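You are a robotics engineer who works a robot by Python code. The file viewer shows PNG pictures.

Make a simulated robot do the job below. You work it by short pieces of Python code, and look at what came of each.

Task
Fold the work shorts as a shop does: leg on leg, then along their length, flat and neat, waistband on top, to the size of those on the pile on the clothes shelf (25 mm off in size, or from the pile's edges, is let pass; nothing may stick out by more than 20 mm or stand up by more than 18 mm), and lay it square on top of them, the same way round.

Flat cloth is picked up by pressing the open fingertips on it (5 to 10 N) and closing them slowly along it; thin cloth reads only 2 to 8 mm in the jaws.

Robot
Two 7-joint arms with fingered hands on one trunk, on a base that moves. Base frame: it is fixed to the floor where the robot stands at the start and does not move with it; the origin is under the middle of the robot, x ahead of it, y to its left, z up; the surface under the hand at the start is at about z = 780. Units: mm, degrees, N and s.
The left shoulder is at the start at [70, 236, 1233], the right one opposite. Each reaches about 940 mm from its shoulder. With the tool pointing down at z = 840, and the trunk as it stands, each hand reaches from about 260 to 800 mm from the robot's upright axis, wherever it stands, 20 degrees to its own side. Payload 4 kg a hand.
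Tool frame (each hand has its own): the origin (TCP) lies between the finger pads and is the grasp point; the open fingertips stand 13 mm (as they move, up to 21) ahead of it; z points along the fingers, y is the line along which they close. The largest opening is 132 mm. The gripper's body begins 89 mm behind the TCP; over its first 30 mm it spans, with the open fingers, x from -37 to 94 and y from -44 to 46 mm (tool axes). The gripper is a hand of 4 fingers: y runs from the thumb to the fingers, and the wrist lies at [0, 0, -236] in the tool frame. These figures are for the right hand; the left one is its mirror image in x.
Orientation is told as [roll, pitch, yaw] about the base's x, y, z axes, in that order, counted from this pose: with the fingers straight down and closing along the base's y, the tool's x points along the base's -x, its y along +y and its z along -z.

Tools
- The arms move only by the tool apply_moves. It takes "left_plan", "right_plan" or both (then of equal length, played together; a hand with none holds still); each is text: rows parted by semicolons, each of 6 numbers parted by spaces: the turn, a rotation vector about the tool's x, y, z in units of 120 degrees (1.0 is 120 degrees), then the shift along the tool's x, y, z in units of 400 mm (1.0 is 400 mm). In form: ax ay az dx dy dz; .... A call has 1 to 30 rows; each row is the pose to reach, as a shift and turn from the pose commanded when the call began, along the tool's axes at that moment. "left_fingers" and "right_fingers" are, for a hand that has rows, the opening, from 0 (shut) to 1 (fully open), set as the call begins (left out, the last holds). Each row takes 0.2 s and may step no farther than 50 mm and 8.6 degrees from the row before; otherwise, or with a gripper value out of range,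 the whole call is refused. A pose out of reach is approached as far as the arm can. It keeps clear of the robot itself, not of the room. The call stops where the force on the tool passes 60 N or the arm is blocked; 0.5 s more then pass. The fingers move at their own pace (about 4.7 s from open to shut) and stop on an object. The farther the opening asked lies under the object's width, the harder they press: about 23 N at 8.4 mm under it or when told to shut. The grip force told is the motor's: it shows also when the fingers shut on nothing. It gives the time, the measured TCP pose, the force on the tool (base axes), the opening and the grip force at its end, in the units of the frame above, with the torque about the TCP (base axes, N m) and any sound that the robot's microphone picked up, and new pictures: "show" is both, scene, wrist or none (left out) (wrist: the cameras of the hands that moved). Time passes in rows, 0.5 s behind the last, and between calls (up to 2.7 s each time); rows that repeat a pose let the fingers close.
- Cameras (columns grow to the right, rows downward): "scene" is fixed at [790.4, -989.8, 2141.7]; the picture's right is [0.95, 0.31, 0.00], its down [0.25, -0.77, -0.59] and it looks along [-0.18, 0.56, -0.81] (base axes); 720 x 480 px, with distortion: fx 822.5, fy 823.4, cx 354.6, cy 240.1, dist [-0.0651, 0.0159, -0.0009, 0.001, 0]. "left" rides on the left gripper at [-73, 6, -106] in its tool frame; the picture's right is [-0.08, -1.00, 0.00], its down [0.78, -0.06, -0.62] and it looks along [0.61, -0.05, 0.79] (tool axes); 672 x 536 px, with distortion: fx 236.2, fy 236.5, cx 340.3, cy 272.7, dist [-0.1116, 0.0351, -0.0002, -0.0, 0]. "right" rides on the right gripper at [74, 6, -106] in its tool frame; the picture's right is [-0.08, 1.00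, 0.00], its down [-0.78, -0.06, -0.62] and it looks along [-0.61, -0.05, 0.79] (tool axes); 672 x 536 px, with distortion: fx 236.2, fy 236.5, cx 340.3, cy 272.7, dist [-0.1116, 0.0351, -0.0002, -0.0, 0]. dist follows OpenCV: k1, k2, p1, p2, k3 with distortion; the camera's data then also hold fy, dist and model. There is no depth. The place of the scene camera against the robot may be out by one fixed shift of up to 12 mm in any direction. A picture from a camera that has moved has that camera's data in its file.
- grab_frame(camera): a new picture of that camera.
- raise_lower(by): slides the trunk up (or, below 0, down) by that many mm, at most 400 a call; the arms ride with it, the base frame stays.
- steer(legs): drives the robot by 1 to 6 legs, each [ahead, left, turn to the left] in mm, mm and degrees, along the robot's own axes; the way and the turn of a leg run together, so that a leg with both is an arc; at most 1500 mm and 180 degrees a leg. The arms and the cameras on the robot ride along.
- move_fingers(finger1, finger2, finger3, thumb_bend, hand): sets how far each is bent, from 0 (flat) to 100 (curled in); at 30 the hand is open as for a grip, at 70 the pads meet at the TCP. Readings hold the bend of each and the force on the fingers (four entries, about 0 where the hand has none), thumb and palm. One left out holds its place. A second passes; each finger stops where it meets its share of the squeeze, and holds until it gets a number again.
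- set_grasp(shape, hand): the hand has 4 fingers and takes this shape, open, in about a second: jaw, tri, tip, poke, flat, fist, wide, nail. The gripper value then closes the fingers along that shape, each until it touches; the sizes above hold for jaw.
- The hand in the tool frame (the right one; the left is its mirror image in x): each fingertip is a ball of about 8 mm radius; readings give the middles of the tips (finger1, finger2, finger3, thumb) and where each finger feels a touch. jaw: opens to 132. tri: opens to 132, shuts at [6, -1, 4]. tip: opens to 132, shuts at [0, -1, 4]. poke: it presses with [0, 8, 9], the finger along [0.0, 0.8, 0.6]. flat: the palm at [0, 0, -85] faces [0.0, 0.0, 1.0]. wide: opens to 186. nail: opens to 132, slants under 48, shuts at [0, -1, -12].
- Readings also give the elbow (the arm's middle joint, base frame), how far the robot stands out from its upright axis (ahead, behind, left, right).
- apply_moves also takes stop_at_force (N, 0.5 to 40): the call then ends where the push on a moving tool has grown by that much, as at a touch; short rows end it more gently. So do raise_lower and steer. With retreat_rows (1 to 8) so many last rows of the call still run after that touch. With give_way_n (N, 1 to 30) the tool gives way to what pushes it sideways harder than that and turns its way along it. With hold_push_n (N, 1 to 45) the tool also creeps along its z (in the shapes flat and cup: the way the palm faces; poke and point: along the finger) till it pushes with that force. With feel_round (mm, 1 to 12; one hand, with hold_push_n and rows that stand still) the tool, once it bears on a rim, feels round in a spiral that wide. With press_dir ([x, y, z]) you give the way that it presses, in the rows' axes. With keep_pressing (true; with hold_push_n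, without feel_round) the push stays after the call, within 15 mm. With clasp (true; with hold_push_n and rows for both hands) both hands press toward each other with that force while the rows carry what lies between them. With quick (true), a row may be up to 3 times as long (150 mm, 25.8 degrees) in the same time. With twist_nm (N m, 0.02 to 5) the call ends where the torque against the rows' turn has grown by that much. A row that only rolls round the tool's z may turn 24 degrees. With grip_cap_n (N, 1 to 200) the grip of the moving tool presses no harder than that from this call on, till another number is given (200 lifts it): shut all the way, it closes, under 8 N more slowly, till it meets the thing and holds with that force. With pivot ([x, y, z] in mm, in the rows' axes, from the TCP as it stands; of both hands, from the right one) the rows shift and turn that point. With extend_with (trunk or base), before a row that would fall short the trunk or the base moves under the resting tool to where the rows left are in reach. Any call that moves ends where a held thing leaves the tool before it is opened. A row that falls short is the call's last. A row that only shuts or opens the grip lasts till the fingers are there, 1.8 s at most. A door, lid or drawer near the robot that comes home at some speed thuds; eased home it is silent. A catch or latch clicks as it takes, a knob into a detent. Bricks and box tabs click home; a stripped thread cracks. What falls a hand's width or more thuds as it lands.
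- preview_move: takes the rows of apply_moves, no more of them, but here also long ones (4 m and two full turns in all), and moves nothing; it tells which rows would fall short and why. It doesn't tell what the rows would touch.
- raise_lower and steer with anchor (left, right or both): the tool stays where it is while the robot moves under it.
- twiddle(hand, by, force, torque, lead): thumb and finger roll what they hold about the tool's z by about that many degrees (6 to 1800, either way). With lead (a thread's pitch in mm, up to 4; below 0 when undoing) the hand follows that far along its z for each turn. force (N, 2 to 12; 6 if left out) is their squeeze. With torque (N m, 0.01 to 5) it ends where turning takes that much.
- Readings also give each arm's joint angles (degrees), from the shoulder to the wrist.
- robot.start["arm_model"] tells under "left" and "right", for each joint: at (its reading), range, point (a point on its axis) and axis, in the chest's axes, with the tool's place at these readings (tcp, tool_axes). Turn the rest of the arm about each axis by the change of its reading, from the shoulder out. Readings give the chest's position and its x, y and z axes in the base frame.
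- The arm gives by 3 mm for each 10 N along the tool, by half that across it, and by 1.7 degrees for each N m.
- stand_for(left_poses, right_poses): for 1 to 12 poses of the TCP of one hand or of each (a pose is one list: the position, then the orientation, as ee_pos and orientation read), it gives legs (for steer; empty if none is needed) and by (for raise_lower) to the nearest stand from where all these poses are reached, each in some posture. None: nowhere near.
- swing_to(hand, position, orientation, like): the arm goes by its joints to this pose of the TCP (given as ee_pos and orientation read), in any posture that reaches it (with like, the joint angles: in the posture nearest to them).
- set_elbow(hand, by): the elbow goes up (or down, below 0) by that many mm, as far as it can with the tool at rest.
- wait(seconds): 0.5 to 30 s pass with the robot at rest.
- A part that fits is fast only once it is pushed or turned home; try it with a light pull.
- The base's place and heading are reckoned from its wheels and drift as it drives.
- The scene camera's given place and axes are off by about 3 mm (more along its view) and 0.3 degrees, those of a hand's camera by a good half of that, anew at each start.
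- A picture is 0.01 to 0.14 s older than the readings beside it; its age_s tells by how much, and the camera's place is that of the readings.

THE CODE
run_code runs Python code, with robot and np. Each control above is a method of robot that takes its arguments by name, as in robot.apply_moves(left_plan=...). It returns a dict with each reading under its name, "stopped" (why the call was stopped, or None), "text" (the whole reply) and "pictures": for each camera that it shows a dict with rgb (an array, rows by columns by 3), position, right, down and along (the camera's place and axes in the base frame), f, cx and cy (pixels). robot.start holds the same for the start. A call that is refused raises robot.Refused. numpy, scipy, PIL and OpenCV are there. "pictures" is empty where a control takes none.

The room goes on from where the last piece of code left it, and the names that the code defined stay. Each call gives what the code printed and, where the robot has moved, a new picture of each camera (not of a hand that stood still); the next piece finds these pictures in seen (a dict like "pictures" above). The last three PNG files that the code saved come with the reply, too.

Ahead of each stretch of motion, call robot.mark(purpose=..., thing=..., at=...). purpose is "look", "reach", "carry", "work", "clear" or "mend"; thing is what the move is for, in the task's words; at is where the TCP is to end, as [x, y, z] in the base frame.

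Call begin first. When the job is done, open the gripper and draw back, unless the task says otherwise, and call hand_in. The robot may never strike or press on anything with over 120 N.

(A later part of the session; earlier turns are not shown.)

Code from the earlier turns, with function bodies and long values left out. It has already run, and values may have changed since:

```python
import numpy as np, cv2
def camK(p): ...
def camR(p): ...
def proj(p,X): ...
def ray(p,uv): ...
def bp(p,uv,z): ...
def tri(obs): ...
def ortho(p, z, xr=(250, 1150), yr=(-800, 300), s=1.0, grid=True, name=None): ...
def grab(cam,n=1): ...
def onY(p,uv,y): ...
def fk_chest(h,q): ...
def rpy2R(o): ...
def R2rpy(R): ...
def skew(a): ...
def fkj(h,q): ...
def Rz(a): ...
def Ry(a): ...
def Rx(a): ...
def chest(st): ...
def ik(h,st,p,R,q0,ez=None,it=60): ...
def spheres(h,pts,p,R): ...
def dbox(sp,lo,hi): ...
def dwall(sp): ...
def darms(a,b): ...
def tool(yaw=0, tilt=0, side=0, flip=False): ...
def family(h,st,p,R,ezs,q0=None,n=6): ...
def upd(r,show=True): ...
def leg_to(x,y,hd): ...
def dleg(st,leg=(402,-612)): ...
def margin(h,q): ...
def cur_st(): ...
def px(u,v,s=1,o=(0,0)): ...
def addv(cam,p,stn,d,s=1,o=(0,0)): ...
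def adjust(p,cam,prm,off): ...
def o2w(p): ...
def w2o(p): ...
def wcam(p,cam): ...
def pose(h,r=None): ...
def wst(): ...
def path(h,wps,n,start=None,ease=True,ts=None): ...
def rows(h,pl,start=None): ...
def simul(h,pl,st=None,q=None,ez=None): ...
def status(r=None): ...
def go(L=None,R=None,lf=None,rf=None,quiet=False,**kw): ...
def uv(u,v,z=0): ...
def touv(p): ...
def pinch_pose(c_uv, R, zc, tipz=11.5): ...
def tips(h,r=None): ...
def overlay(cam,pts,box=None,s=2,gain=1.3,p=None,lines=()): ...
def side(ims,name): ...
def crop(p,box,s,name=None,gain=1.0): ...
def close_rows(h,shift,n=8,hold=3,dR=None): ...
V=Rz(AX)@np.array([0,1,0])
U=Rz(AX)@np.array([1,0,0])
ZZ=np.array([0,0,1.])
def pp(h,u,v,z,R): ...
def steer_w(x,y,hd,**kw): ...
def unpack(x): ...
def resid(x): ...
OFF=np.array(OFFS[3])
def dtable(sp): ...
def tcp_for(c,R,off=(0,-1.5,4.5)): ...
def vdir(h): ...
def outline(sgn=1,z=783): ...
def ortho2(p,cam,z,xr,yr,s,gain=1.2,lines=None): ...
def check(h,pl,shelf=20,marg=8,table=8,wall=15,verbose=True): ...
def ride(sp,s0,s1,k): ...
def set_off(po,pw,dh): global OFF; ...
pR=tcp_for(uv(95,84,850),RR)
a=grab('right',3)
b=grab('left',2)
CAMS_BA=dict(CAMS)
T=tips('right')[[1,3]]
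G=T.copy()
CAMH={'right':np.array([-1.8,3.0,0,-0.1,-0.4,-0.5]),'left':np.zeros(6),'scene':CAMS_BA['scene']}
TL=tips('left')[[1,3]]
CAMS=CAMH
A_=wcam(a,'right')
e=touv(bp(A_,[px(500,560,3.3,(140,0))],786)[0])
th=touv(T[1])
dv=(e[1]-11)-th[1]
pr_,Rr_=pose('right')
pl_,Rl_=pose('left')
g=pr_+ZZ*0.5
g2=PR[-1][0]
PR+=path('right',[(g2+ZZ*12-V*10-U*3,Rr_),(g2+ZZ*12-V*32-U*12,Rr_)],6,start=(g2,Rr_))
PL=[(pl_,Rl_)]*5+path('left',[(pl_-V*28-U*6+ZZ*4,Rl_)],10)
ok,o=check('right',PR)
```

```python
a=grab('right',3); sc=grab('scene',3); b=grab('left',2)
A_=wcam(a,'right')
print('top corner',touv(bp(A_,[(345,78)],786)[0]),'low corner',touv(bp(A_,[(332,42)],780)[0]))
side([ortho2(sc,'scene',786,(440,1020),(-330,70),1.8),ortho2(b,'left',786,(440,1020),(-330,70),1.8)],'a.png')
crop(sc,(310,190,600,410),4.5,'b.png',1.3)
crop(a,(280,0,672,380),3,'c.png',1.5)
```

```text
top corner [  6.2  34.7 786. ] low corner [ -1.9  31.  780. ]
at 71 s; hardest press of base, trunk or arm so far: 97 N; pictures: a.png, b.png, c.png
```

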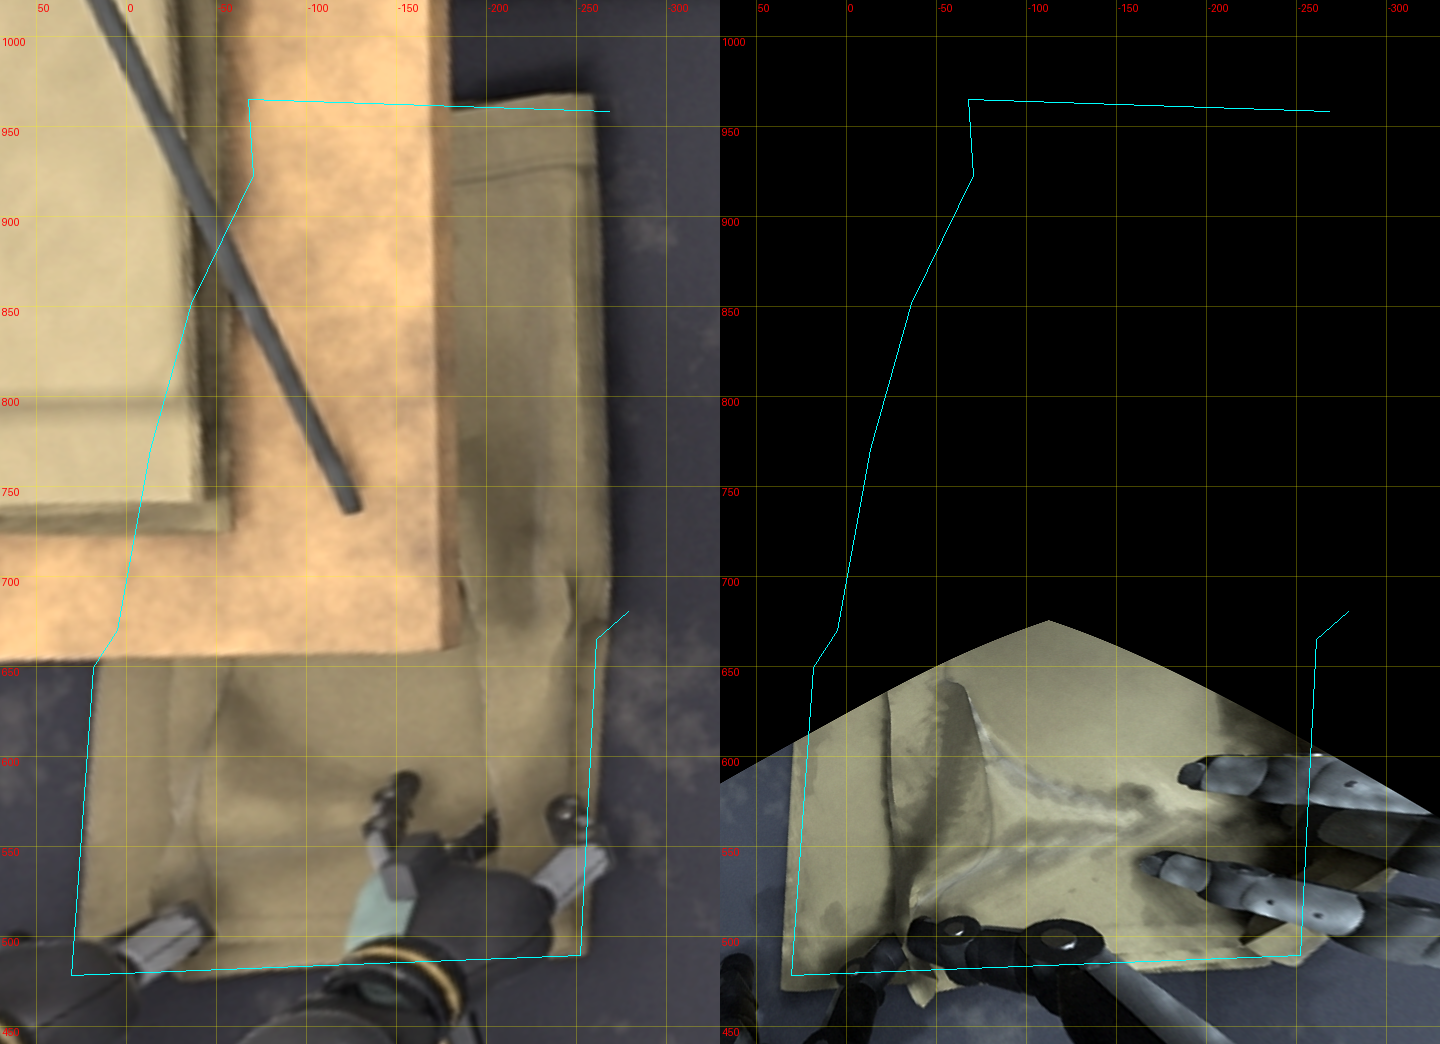

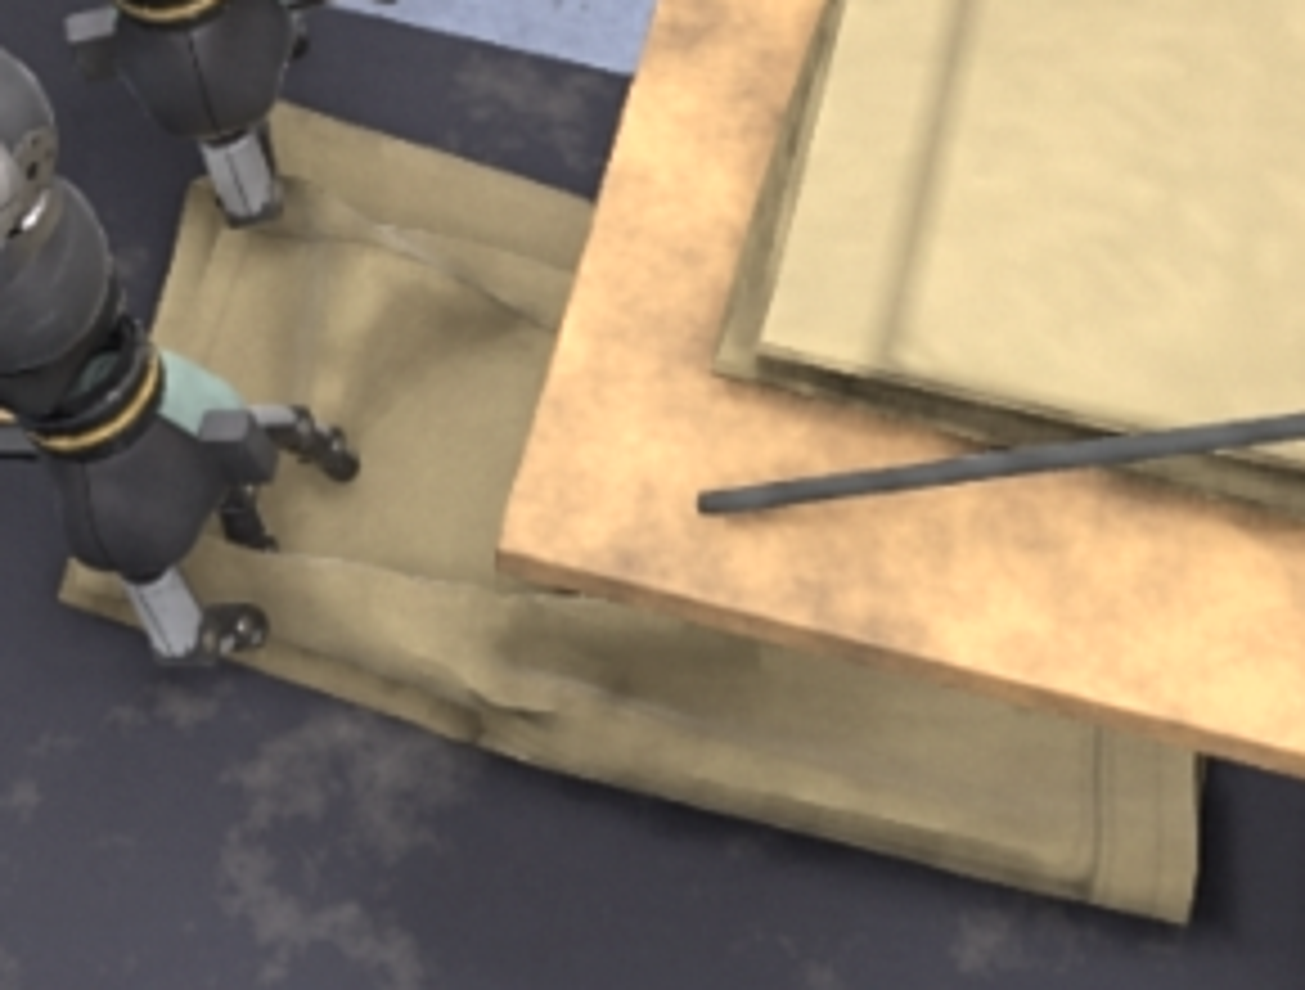

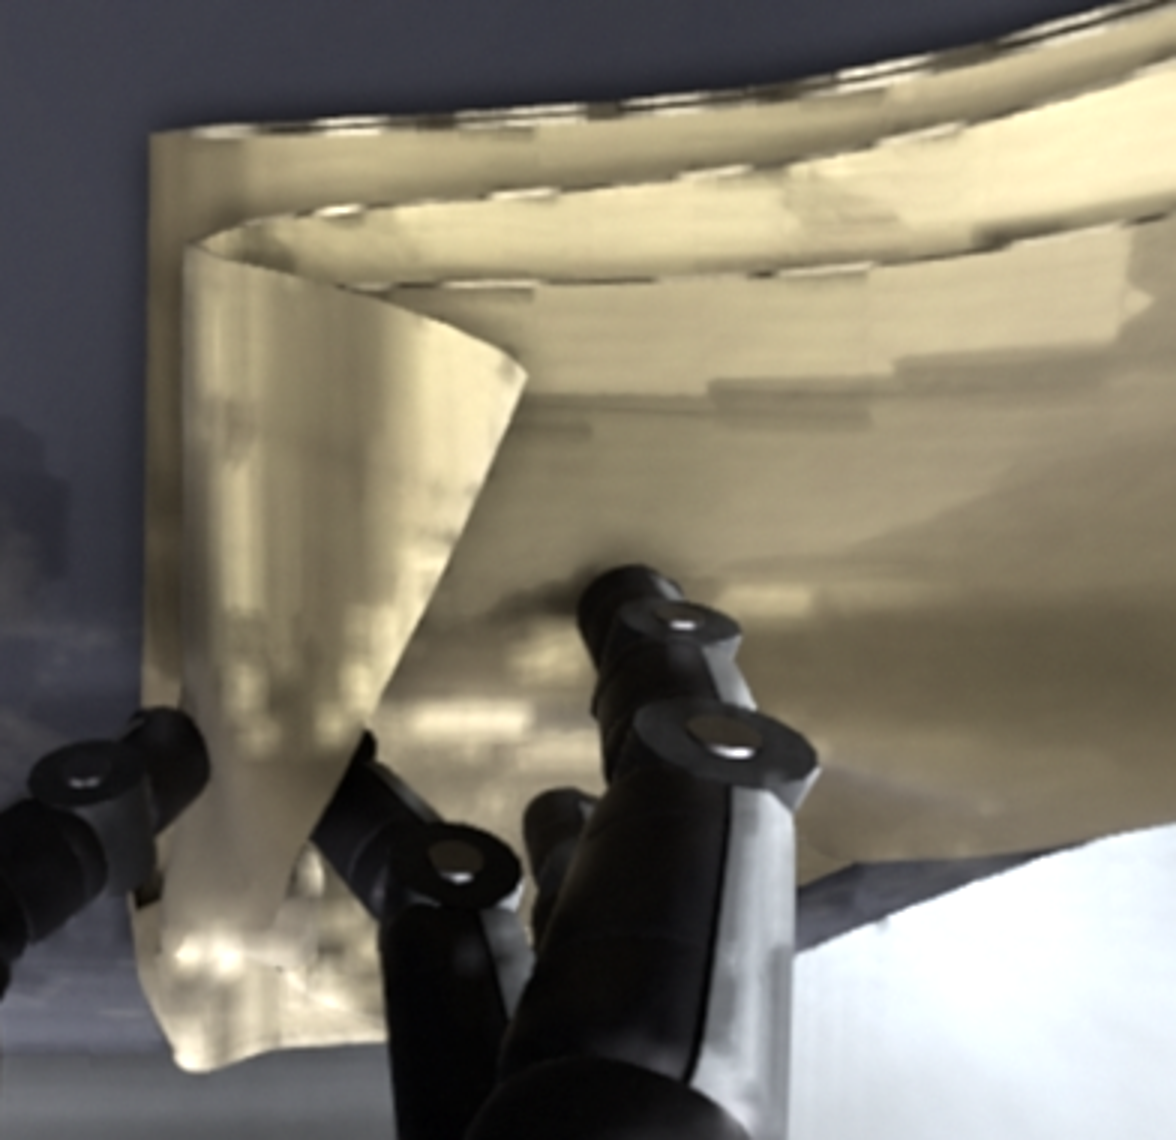

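```python
pr_,Rr_=pose('right'); pl_,Rl_=pose('left')
RRp=tool(4,16,27); th_off=np.array([0,-21.5,3.2])
thumb_t=uv(78,34,801)
pRp=thumb_t-RRp@th_off
PR=[(pr_+V*3*k,Rr_) for k in (1,2,3)]; PR+=path('right',[(pRp,RRp)],9,start=PR[-1])
RLh=tool(0,20); pLh=tcp_for((632,-52,852),RLh)
PL=[(pl_+V*2.5*k,Rl_) for k in (1,2,3)]; PL+=path('left',[(pl_+V*12+ZZ*35+U*8,tool(20,15)),(pLh,RLh)],9,start=PL[-1])
ok1,o=check('right',PR); ok2,ol=check('left',PL+[(pLh-ZZ*50,RLh),(pLh-ZZ*50+V*75,RLh)]); print('arms',min(darms(x['sp'],y['sp']) for x,y in zip(o,ol)),darms(o[-1]['sp'],ol[-2]['sp']))
print(pRp+np.array([[23,102.7,-12.8],[0,21,4.7],[-23,102,-12],th_off])@RRp.T)
assert ok1 and ok2
robot.mark(purpose='mend',thing='work shorts',at=[float(v) for v in w2o(pLh)])
r=go(PL,PR,lf=42/132,rf=26/132)
r=go(R=[pose('right')]*5,hold_push_n=3.5,press_dir=vdir('right'),keep_pressing=True); print(tips('right'))
```

```text
right err 0 shelf 133 wall 412 table 48 end q [  94.   32. -103.   93.  -48.    2.   64.] elbow [ 331. -603. 1137.]
   joint margin 18 elbow z [1179, 1177, 1165, 1146]
left err 0 shelf 72 wall 330 table 47 end q [ 109.   28. -130.   81.  -50.    6. -126.] elbow [ 298.  163. 1209.]
   joint margin 17 elbow z [1227, 1236, 1248, 1242, 1206]
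arms 102.63491340120993 134.07091804079081
[[ 533.2 -144.9  865.4]
 [ 564.9 -210.9  819. ]
 [ 578.  -147.8  875.7]
 [ 567.1 -249.3  801. ]]
t 74.7 stopped: None stance [ -65.2 -226.7    2.2 1122.5]
  left [630.7 -51.2 856.6] rpy [  0.1 -19.9   0.2] F [0.1, -0.1, -0.2] open 43.0 grip 0.0 elbow [ 308.  120. 1238.] shelf 76 q [ 113.   20. -125.   82.  -56.    8. -119.]
      tips [[-23.1, 102.3, -11.8], [-0.7, 29.8, 5.0], [22.2, 99.2, -9.2], [0.3, -31.2, 4.4]] ff [0.0, 0.1, 0.0, 0.0, 0.0, 0.0]
  right [ 565.2 -231.3  812.5] rpy [ 27.8 -14.3  -3.4] F [0.3, 1.0, 0.1] open 27.3 grip 0.0 elbow [ 331. -605. 1138.] shelf 136 q [  94.   32. -103.   94.  -48.    1.   65.]
      tips [[22.7, 103.0, -12.1], [0.5, 21.1, 4.6], [-23.1, 99.2, -8.6], [0.8, -22.9, 4.0]] ff [0.0, 0.0, 0.1, 0.1, 0.0, 0.0]
   >> ["left joints allow a turn about the tool's z of: [60.0, -310.0]", "right joints allow a turn about the tool's z of: [120.0, -260.0]", 'hardest press of base, trunk or arm so far: 97 N', 'stops so far: 1']
t 76.2 stopped: None stance [ -65.2 -226.7    2.2 1122.5]
  left [630.5 -51.3 856.7] rpy [  0.1 -19.9   0.1] F [0.0, -0.2, -0.4] open 43.0 grip 0.0 elbow [ 308.  120. 1238.] shelf 76 q [ 113.   20. -125.   82.  -56.    8. -119.]
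      tips [[-23.1, 102.3, -11.8], [-0.7, 29.8, 5.0], [22.2, 99.2, -9.2], [0.3, -31.2, 4.4]] ff [0.1, 0.1, 0.0, 0.0, 0.1, 0.0]
  right [ 565.1 -231.7  805.8] rpy [ 27.8 -14.3  -3.4] F [0.6, 0.7, 1.5] open 27.3 grip 0.0 elbow [ 331. -605. 1134.] shelf 138 q [  93.   32. -103.   94.  -47.    0.   64.]
      tips [[22.7, 103.0, -12.1], [0.5, 21.1, 4.6], [-23.1, 99.2, -8.6], [0.0, -21.9, 2.2]] ff [0.0, 0.1, 0.0, 0.1, 0.0, 0.0]
   >> ["right joints allow a turn about the tool's z of: [120.0, -260.0]", 'hardest press of base, trunk or arm so far: 97 N', 'stops so far: 1']
[[ 533.7 -144.2  857.1]
 [ 564.4 -210.8  811.3]
 [ 579.1 -148.7  863.7]
 [ 567.  -250.2  794. ]]
at 76 s; hardest press of base, trunk or arm so far: 97 N; pictures: scene, right, left
```

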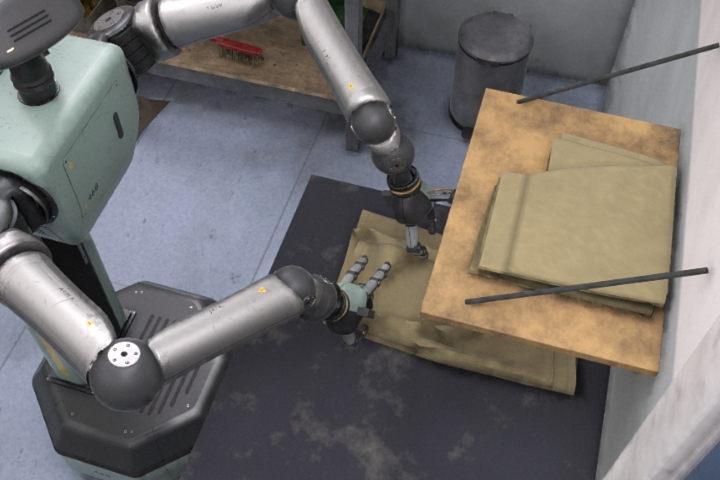

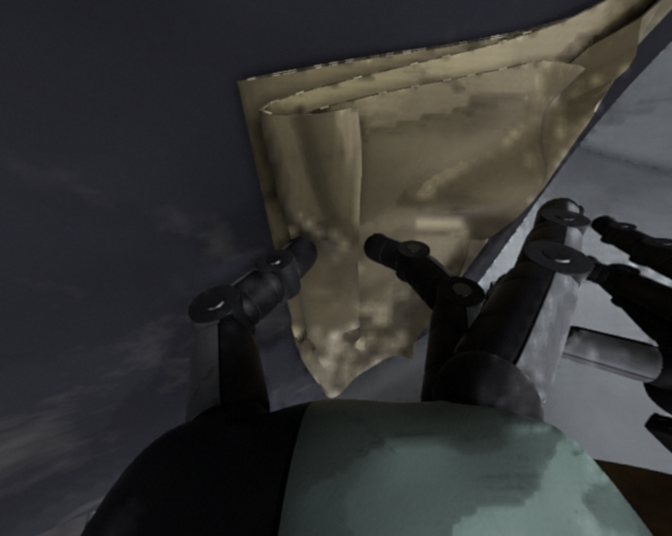

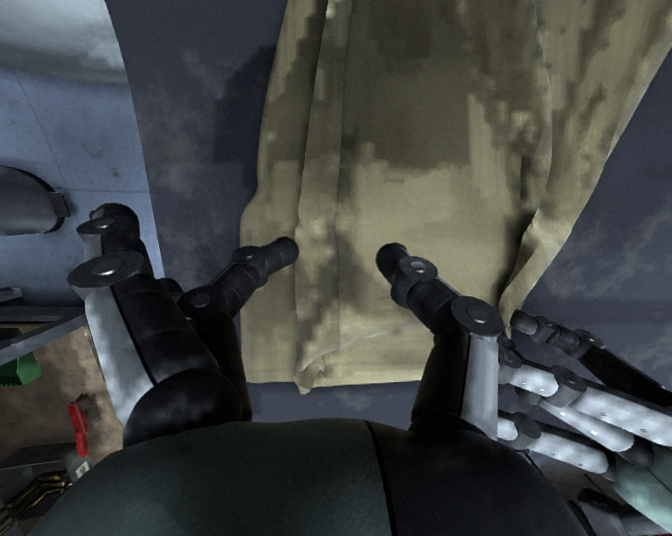

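```python
a=grab('right',3); sc=grab('scene',3); b=grab('left',4)
CAMS['left']=np.array([-0.5,1.0,0,0,0,0.])
TL=tips('left')[[1,3]]; print(TL,proj(wcam(b,'left'),TL))
side([ortho2(sc,'scene',790,(450,830),(-200,60),2.6,1.3),ortho2(b,'left',790,(450,830),(-200,60),2.6,1.4)],'a.png')
G=TL.copy(); G[:,2]=795
overlay('left',np.r_[TL,G],(200,0,480,410),3,1.5,p=b).save('b.png')
```

```text
[[632.8 -21.5 852.3]
 [631.8 -82.5 852.4]] [[286.8 247. ]
 [394.  256.1]]
at 76 s; hardest press of base, trunk or arm so far: 97 N; pictures: a.png, b.png
```

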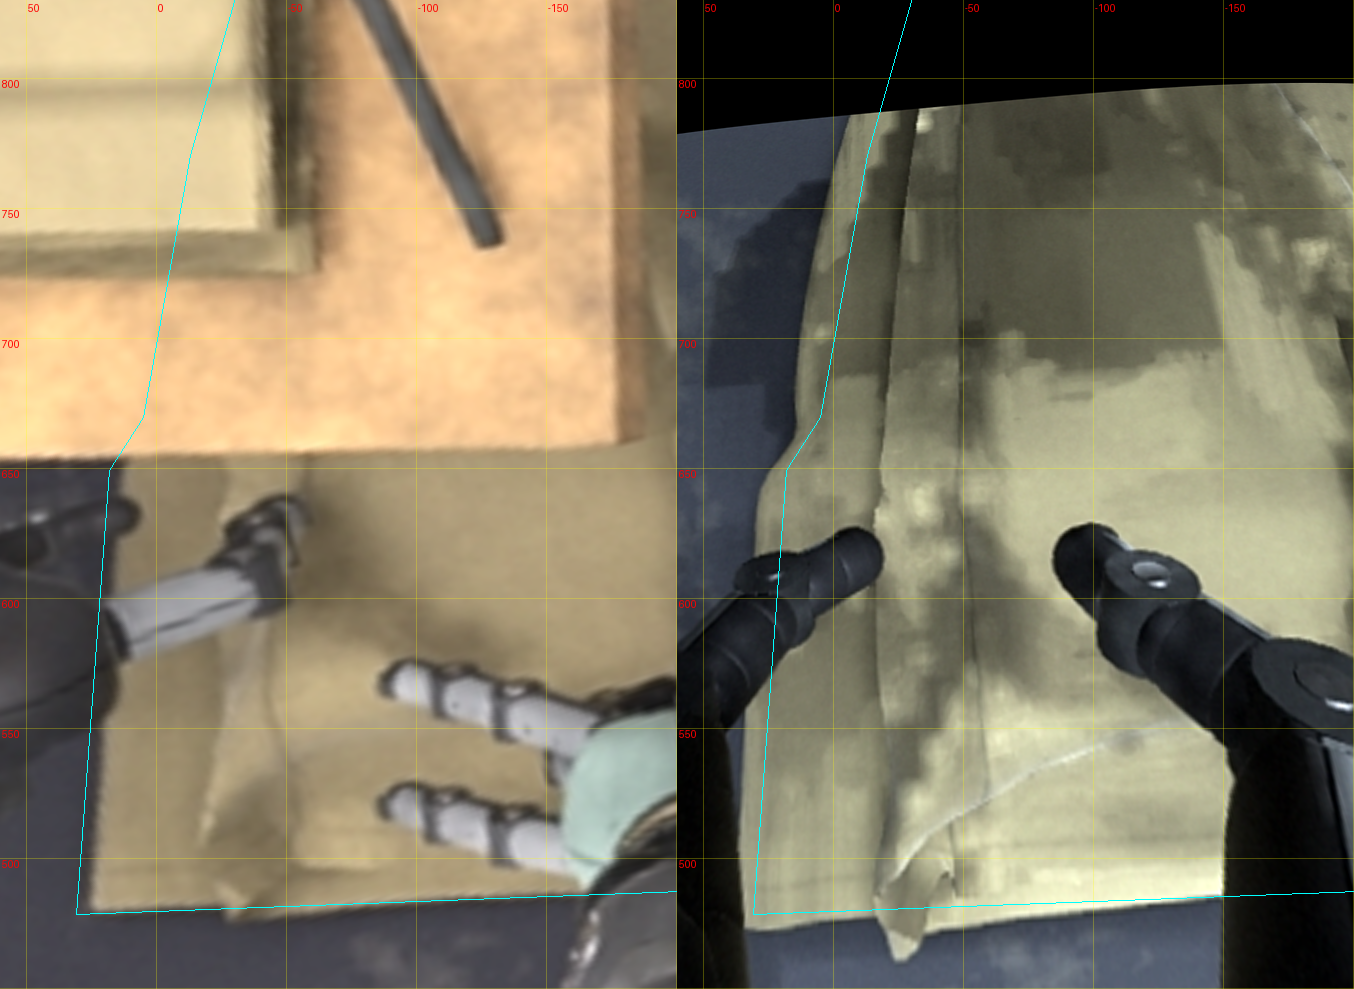

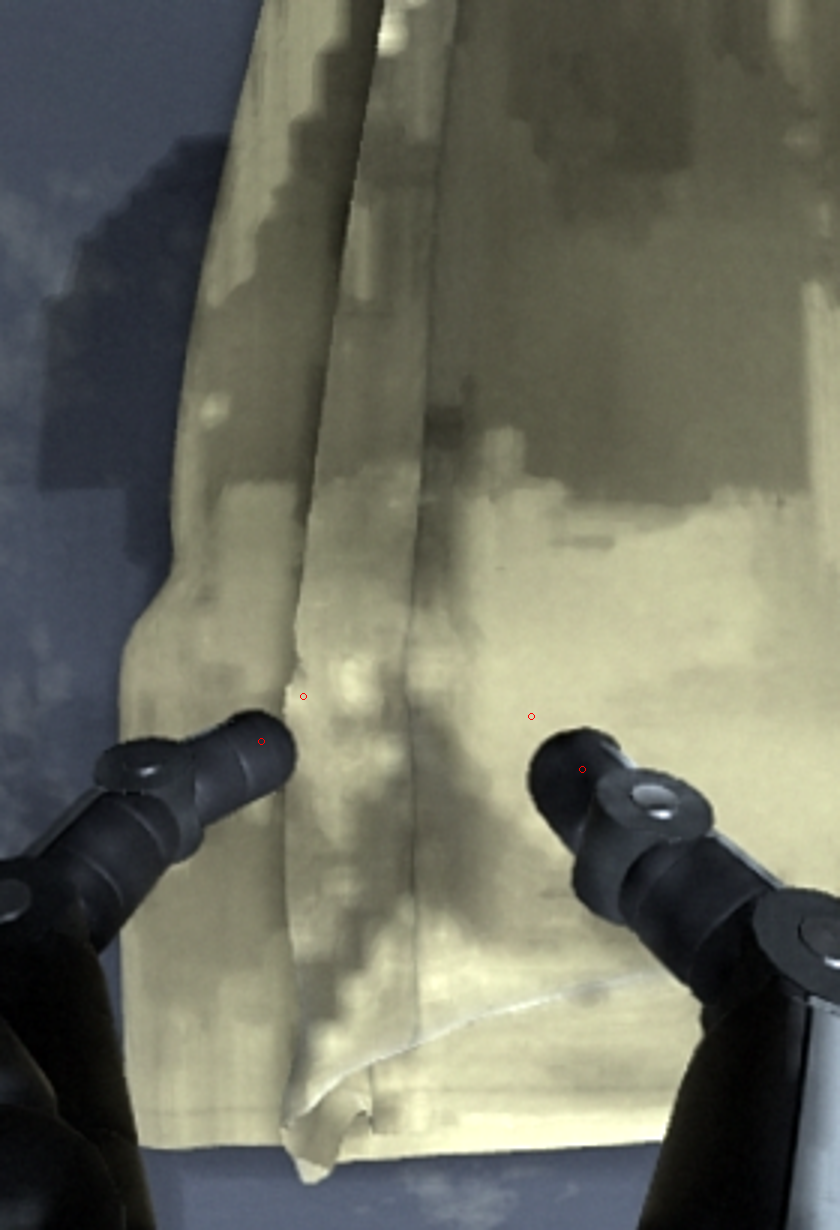

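```python
pl_,Rl_=pose('left')
p1=tcp_for((628,-74,801),Rl_)
PL=path('left',[(p1,Rl_)],7); PL+=[PL[-1]]*3
robot.mark(purpose='mend',thing='work shorts',at=[float(v) for v in w2o(p1)])
r=go(L=PL,lf=6/132,hold_push_n=2.5,press_dir=vdir('left')); print(tips('left'))
pl_,Rl_=pose('left')
PL=path('left',[(pl_+V*68,Rl_)],10)
robot.mark(purpose='mend',thing='work shorts',at=[float(v) for v in w2o(PL[-1][0])])
r=go(L=PL,hold_push_n=2.5,press_dir=vdir('left')); print(tips('left'))
```

```text
t 78.7 stopped: None stance [ -65.2 -226.7    2.2 1122.5]
  left [626.8 -73.2 799.9] rpy [  0.1 -19.9   0.1] F [0.1, -0.1, -0.2] open 6.3 grip 0.0 elbow [ 324.  104. 1206.] shelf 99 q [ 107.   18. -126.   80.  -53.    3. -117.]
      tips [[-23.3, 101.4, -9.5], [-0.7, 11.3, 4.8], [22.7, 100.5, -11.3], [-0.5, -11.8, 4.1]] ff [0.0, 0.0, 0.1, 0.1, 0.1, 0.1]
  right [ 565.2 -231.6  805.6] rpy [ 28.1 -14.2  -3.4] F [0.7, 0.5, 2.7] open 27.3 grip 0.0 elbow [ 331. -606. 1133.] shelf 138 q [  93.   32. -103.   94.  -47.    1.   64.]
      tips [[22.7, 103.0, -12.1], [0.5, 21.1, 4.6], [-22.9, 98.5, -8.0], [0.7, -23.3, 2.7]] ff [0.0, 0.1, 0.0, 0.0, 0.1, 0.0]
   >> ["left joints allow a turn about the tool's z of: [60.0, -310.0]", 'hardest press of base, trunk or arm so far: 97 N', 'stops so far: 1']
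[[645.3  28.2 816.9]
 [629.1 -61.9 795.6]
 [601.4  27.2 803. ]
 [628.7 -85.  796.2]]
t 81.2 stopped: None stance [ -65.2 -226.7    2.2 1122.4]
  left [624.   -4.6 796.5] rpy [  0.  -19.9   0.1] F [0.3, -1.6, 2.2] open 6.3 grip 0.1 elbow [ 305.  152. 1206.] shelf 103 q [ 108.   26. -128.   83.  -51.    3. -123.]
      tips [[-23.3, 101.4, -9.5], [-0.7, 11.3, 4.8], [22.7, 100.5, -11.3], [-0.4, -12.9, 2.8]] ff [0.1, 0.0, 0.0, 0.0, 0.1, 0.0]
  right [ 564.9 -231.   805.4] rpy [ 28.1 -14.2  -3.4] F [0.8, 1.3, 3.5] open 26.9 grip 0.1 elbow [ 331. -606. 1132.] shelf 138 q [  93.   32. -103.   94.  -47.    1.   64.]
      tips [[22.7, 103.0, -12.1], [0.5, 21.1, 4.6], [-23.4, 101.9, -11.8], [0.2, -23.1, 4.0]] ff [0.1, 0.0, 0.0, 0.0, 0.1, 0.0]
   >> ["left joints allow a turn about the tool's z of: [60.0, -320.0]", 'hardest press of base, trunk or arm so far: 97 N', 'stops so far: 1']
[[642.5  96.8 813.4]
 [626.3   6.7 792.2]
 [598.6  95.9 799.4]
 [625.4 -17.5 794. ]]
at 81 s; hardest press of base, trunk or arm so far: 97 N; pictures: scene, left
```

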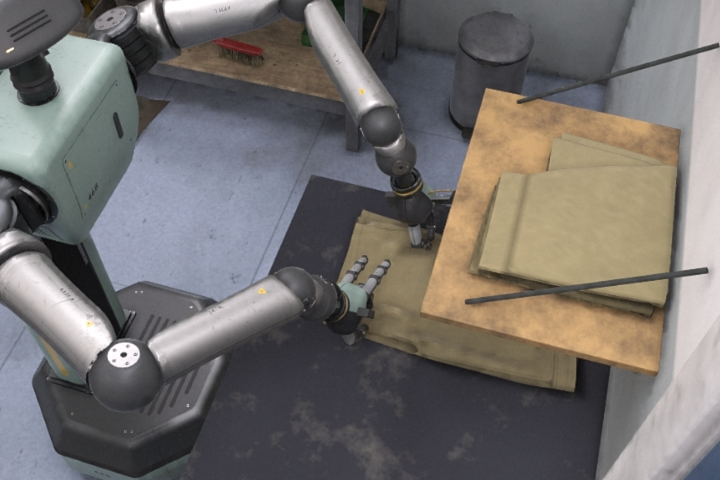

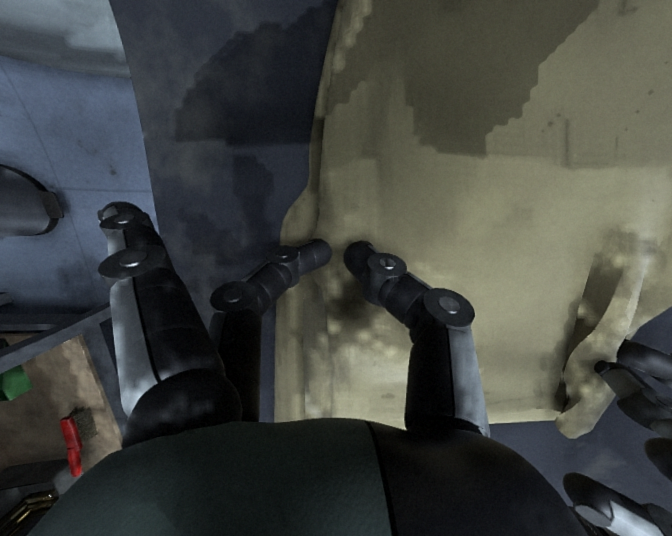

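```python
a=grab('right',3); sc=grab('scene',3); b=grab('left',4)
side([ortho2(sc,'scene',786,(450,830),(-300,60),2,1.3),ortho2(b,'left',786,(450,830),(-300,60),2,1.4)],'a.png')
crop(sc,(310,190,600,410),4.5,'b.png',1.3)
crop(a,(200,0,672,420),2.6,'c.png',1.6)
```

```text
at 81 s; hardest press of base, trunk or arm so far: 97 N; pictures: a.png, b.png, c.png
```

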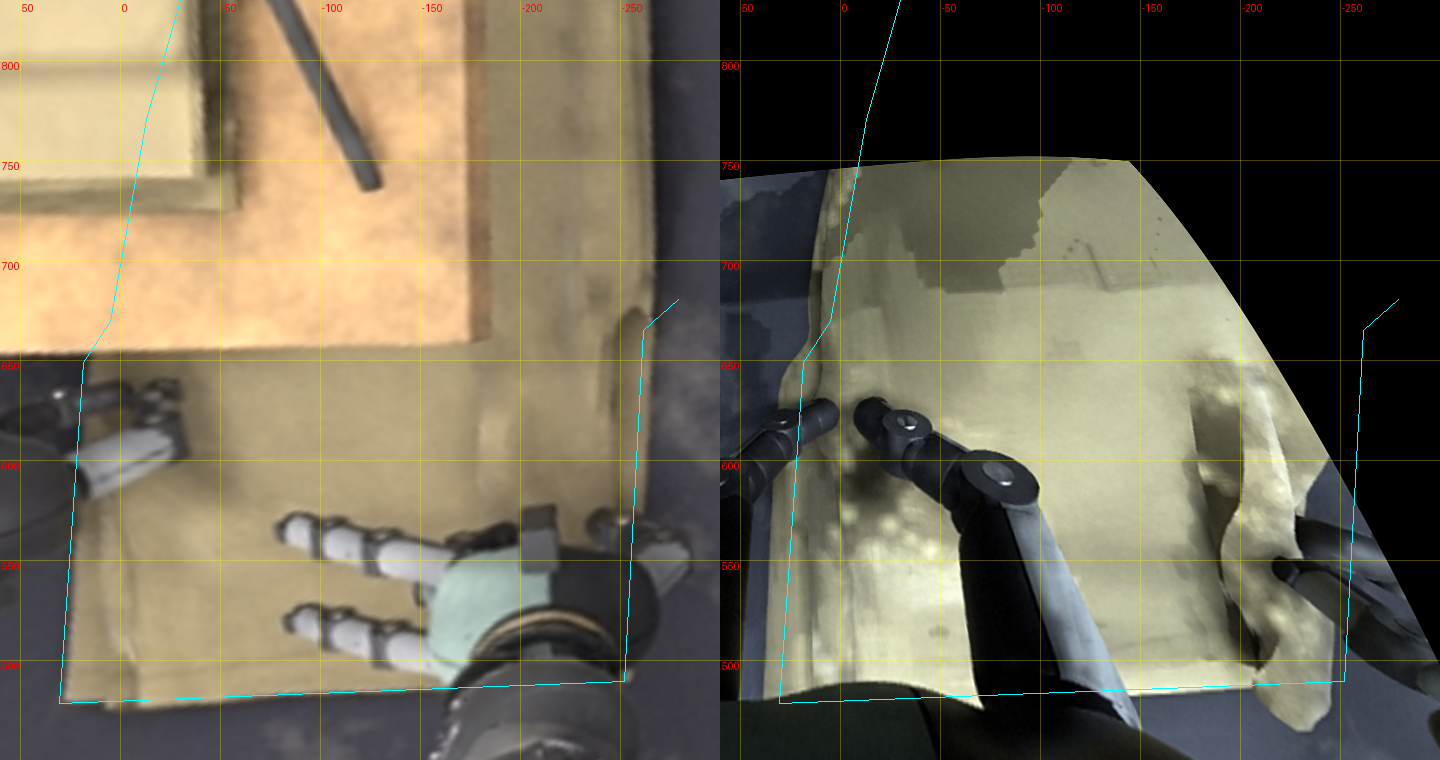

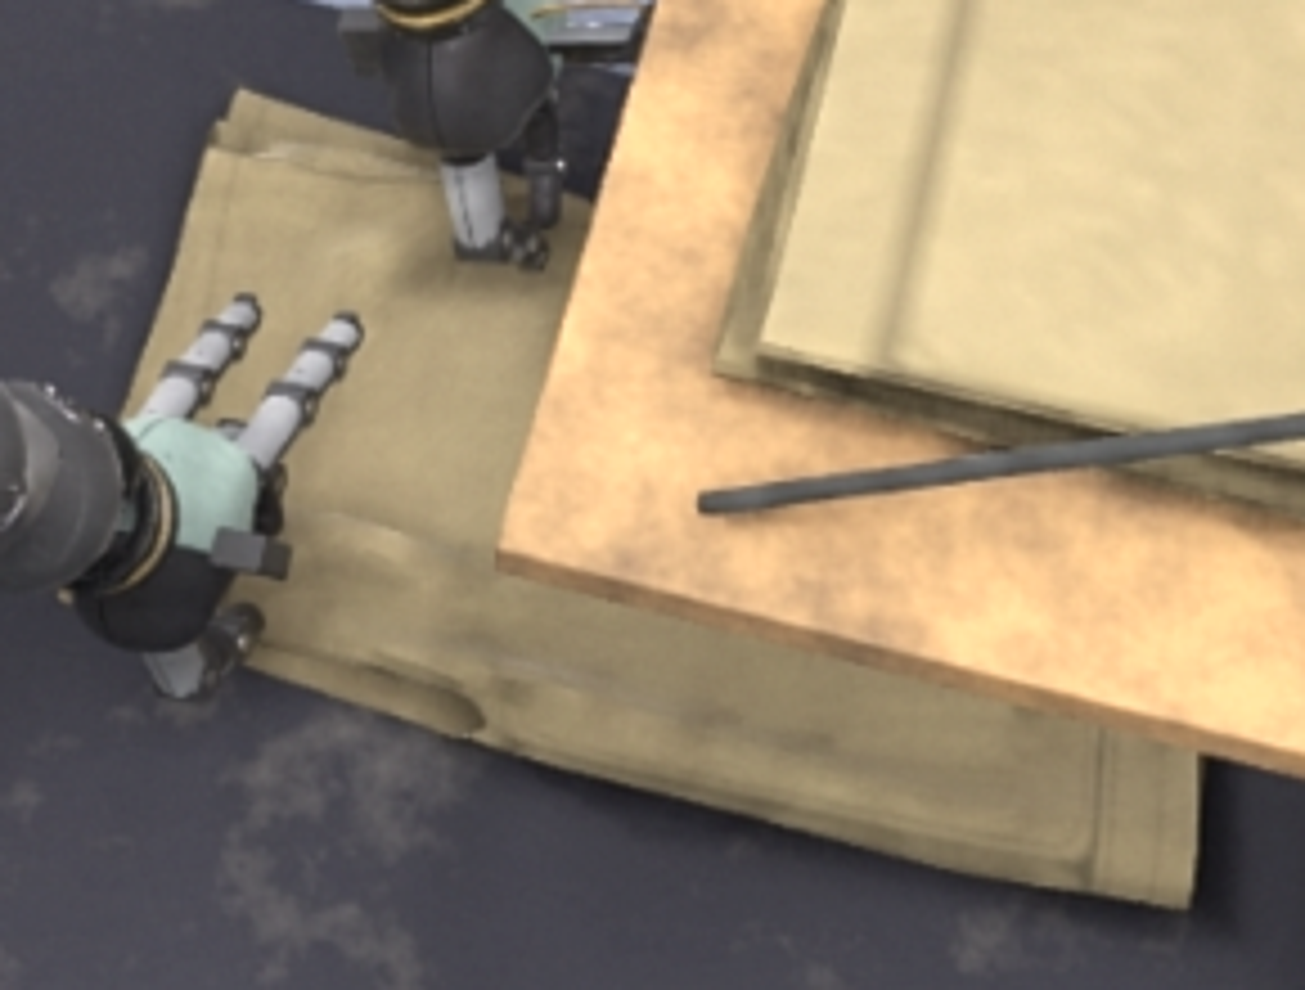

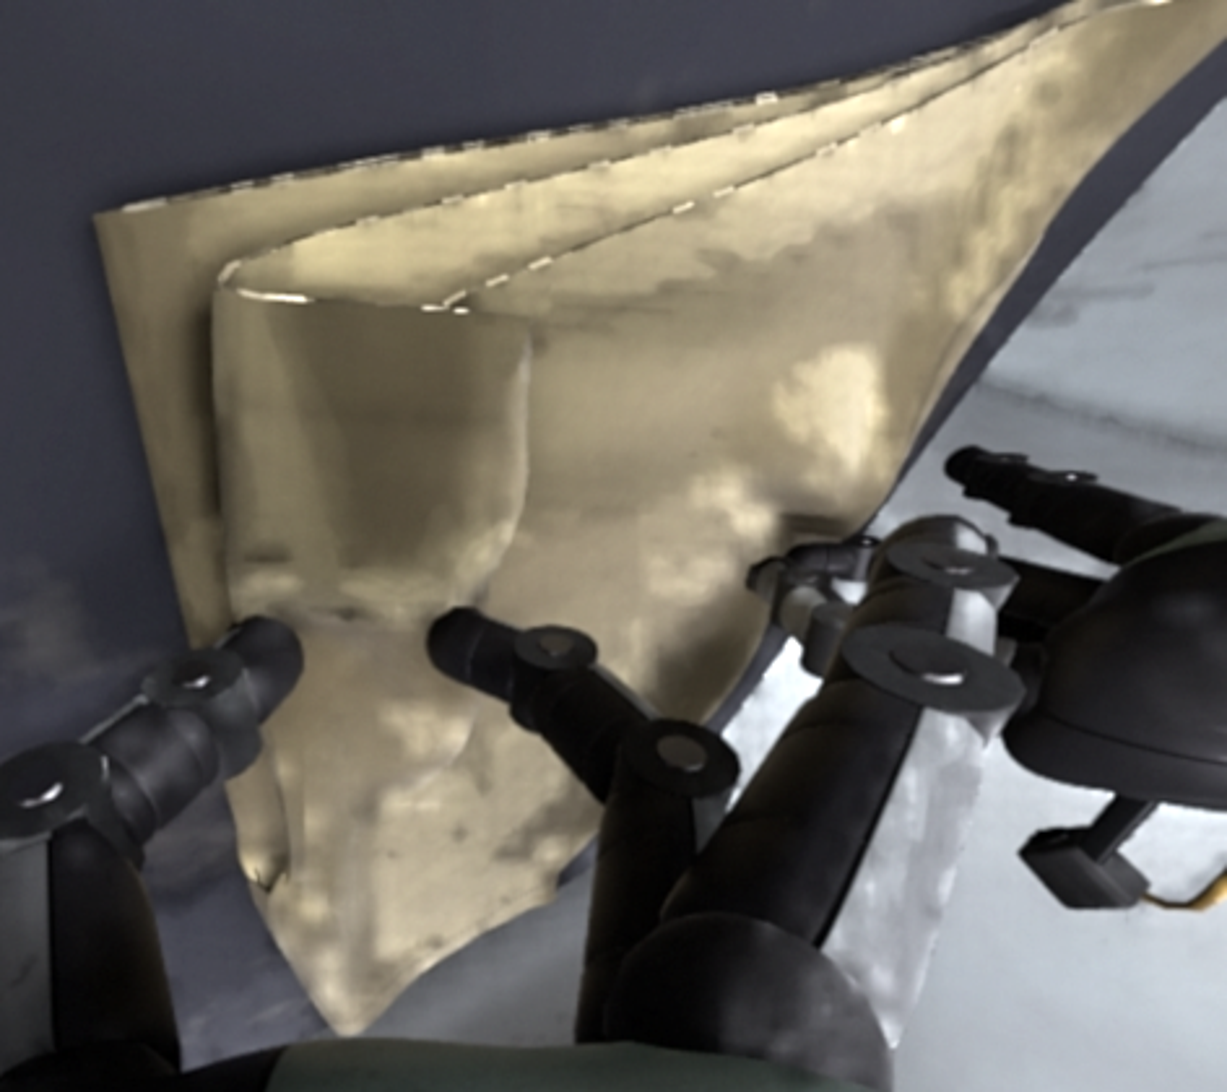

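```python
pl_,Rl_=pose('left')
p1=tcp_for((533,-24,798),Rl_)
PL=path('left',[(pl_+[-15,-4,22],Rl_),(p1+[12,0,22],Rl_),(p1,Rl_)],7)
robot.mark(purpose='mend',thing='work shorts',at=[float(v) for v in w2o(p1+V*38)])
r=go(L=PL,quiet=True)
pl_,Rl_=pose('left')
PL=[(pl_,Rl_)]*3+path('left',[(pl_+V*38+U*2,Rl_)],7)
r=go(L=PL,hold_push_n=2.5,press_dir=vdir('left')); print(tips('left'))
a=grab('right',3); sc=grab('scene',3); b=grab('left',3)
side([ortho2(sc,'scene',786,(450,830),(-300,60),2,1.3),ortho2(b,'left',786,(450,830),(-300,60),2,1.4)],'a.png')
crop(a,(200,0,672,420),2.6,'c.png',1.6)
```

```text
>> ["left joints allow a turn about the tool's z of: [60.0, -290.0]", 'hardest press of base, trunk or arm so far: 97 N', 'stops so far: 1']
t 85.6 stopped: None stance [ -65.2 -226.8    2.2 1123.4]
  left [531.7  14.5 796.1] rpy [ -0.1 -19.8   0.1] F [-0.1, -2.3, 2.5] open 6.1 grip 0.0 elbow [ 265.  220. 1206.] shelf 184 q [ 110.   39. -125.  105.  -56.   -8. -118.]
      tips [[-23.3, 101.4, -9.5], [-0.7, 11.3, 4.8], [22.7, 100.5, -11.3], [-0.2, -14.8, 3.1]] ff [0.0, 0.0, 0.1, 0.0, 0.1, 0.1]
  right [ 564.8 -231.4  805.5] rpy [ 28.1 -14.2  -3.4] F [0.3, 0.5, 4.0] open 25.2 grip 0.1 elbow [ 331. -606. 1133.] shelf 138 q [  93.   32. -103.   94.  -47.    1.   64.]
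      tips [[22.7, 103.0, -12.1], [0.5, 21.1, 4.6], [-23.4, 101.9, -11.8], [0.1, -22.0, 4.1]] ff [0.0, 0.0, 0.1, 0.0, 0.0, 0.0]
   >> ["left joints allow a turn about the tool's z of: [60.0, -300.0]", 'hardest press of base, trunk or arm so far: 97 N', 'stops so far: 1']
[[550.3 115.9 812.8]
 [534.   25.8 791.8]
 [506.4 115.  798.9]
 [533.   -0.3 793.3]]
at 86 s; hardest press of base, trunk or arm so far: 97 N; pictures: scene, left, a.png, c.png
```

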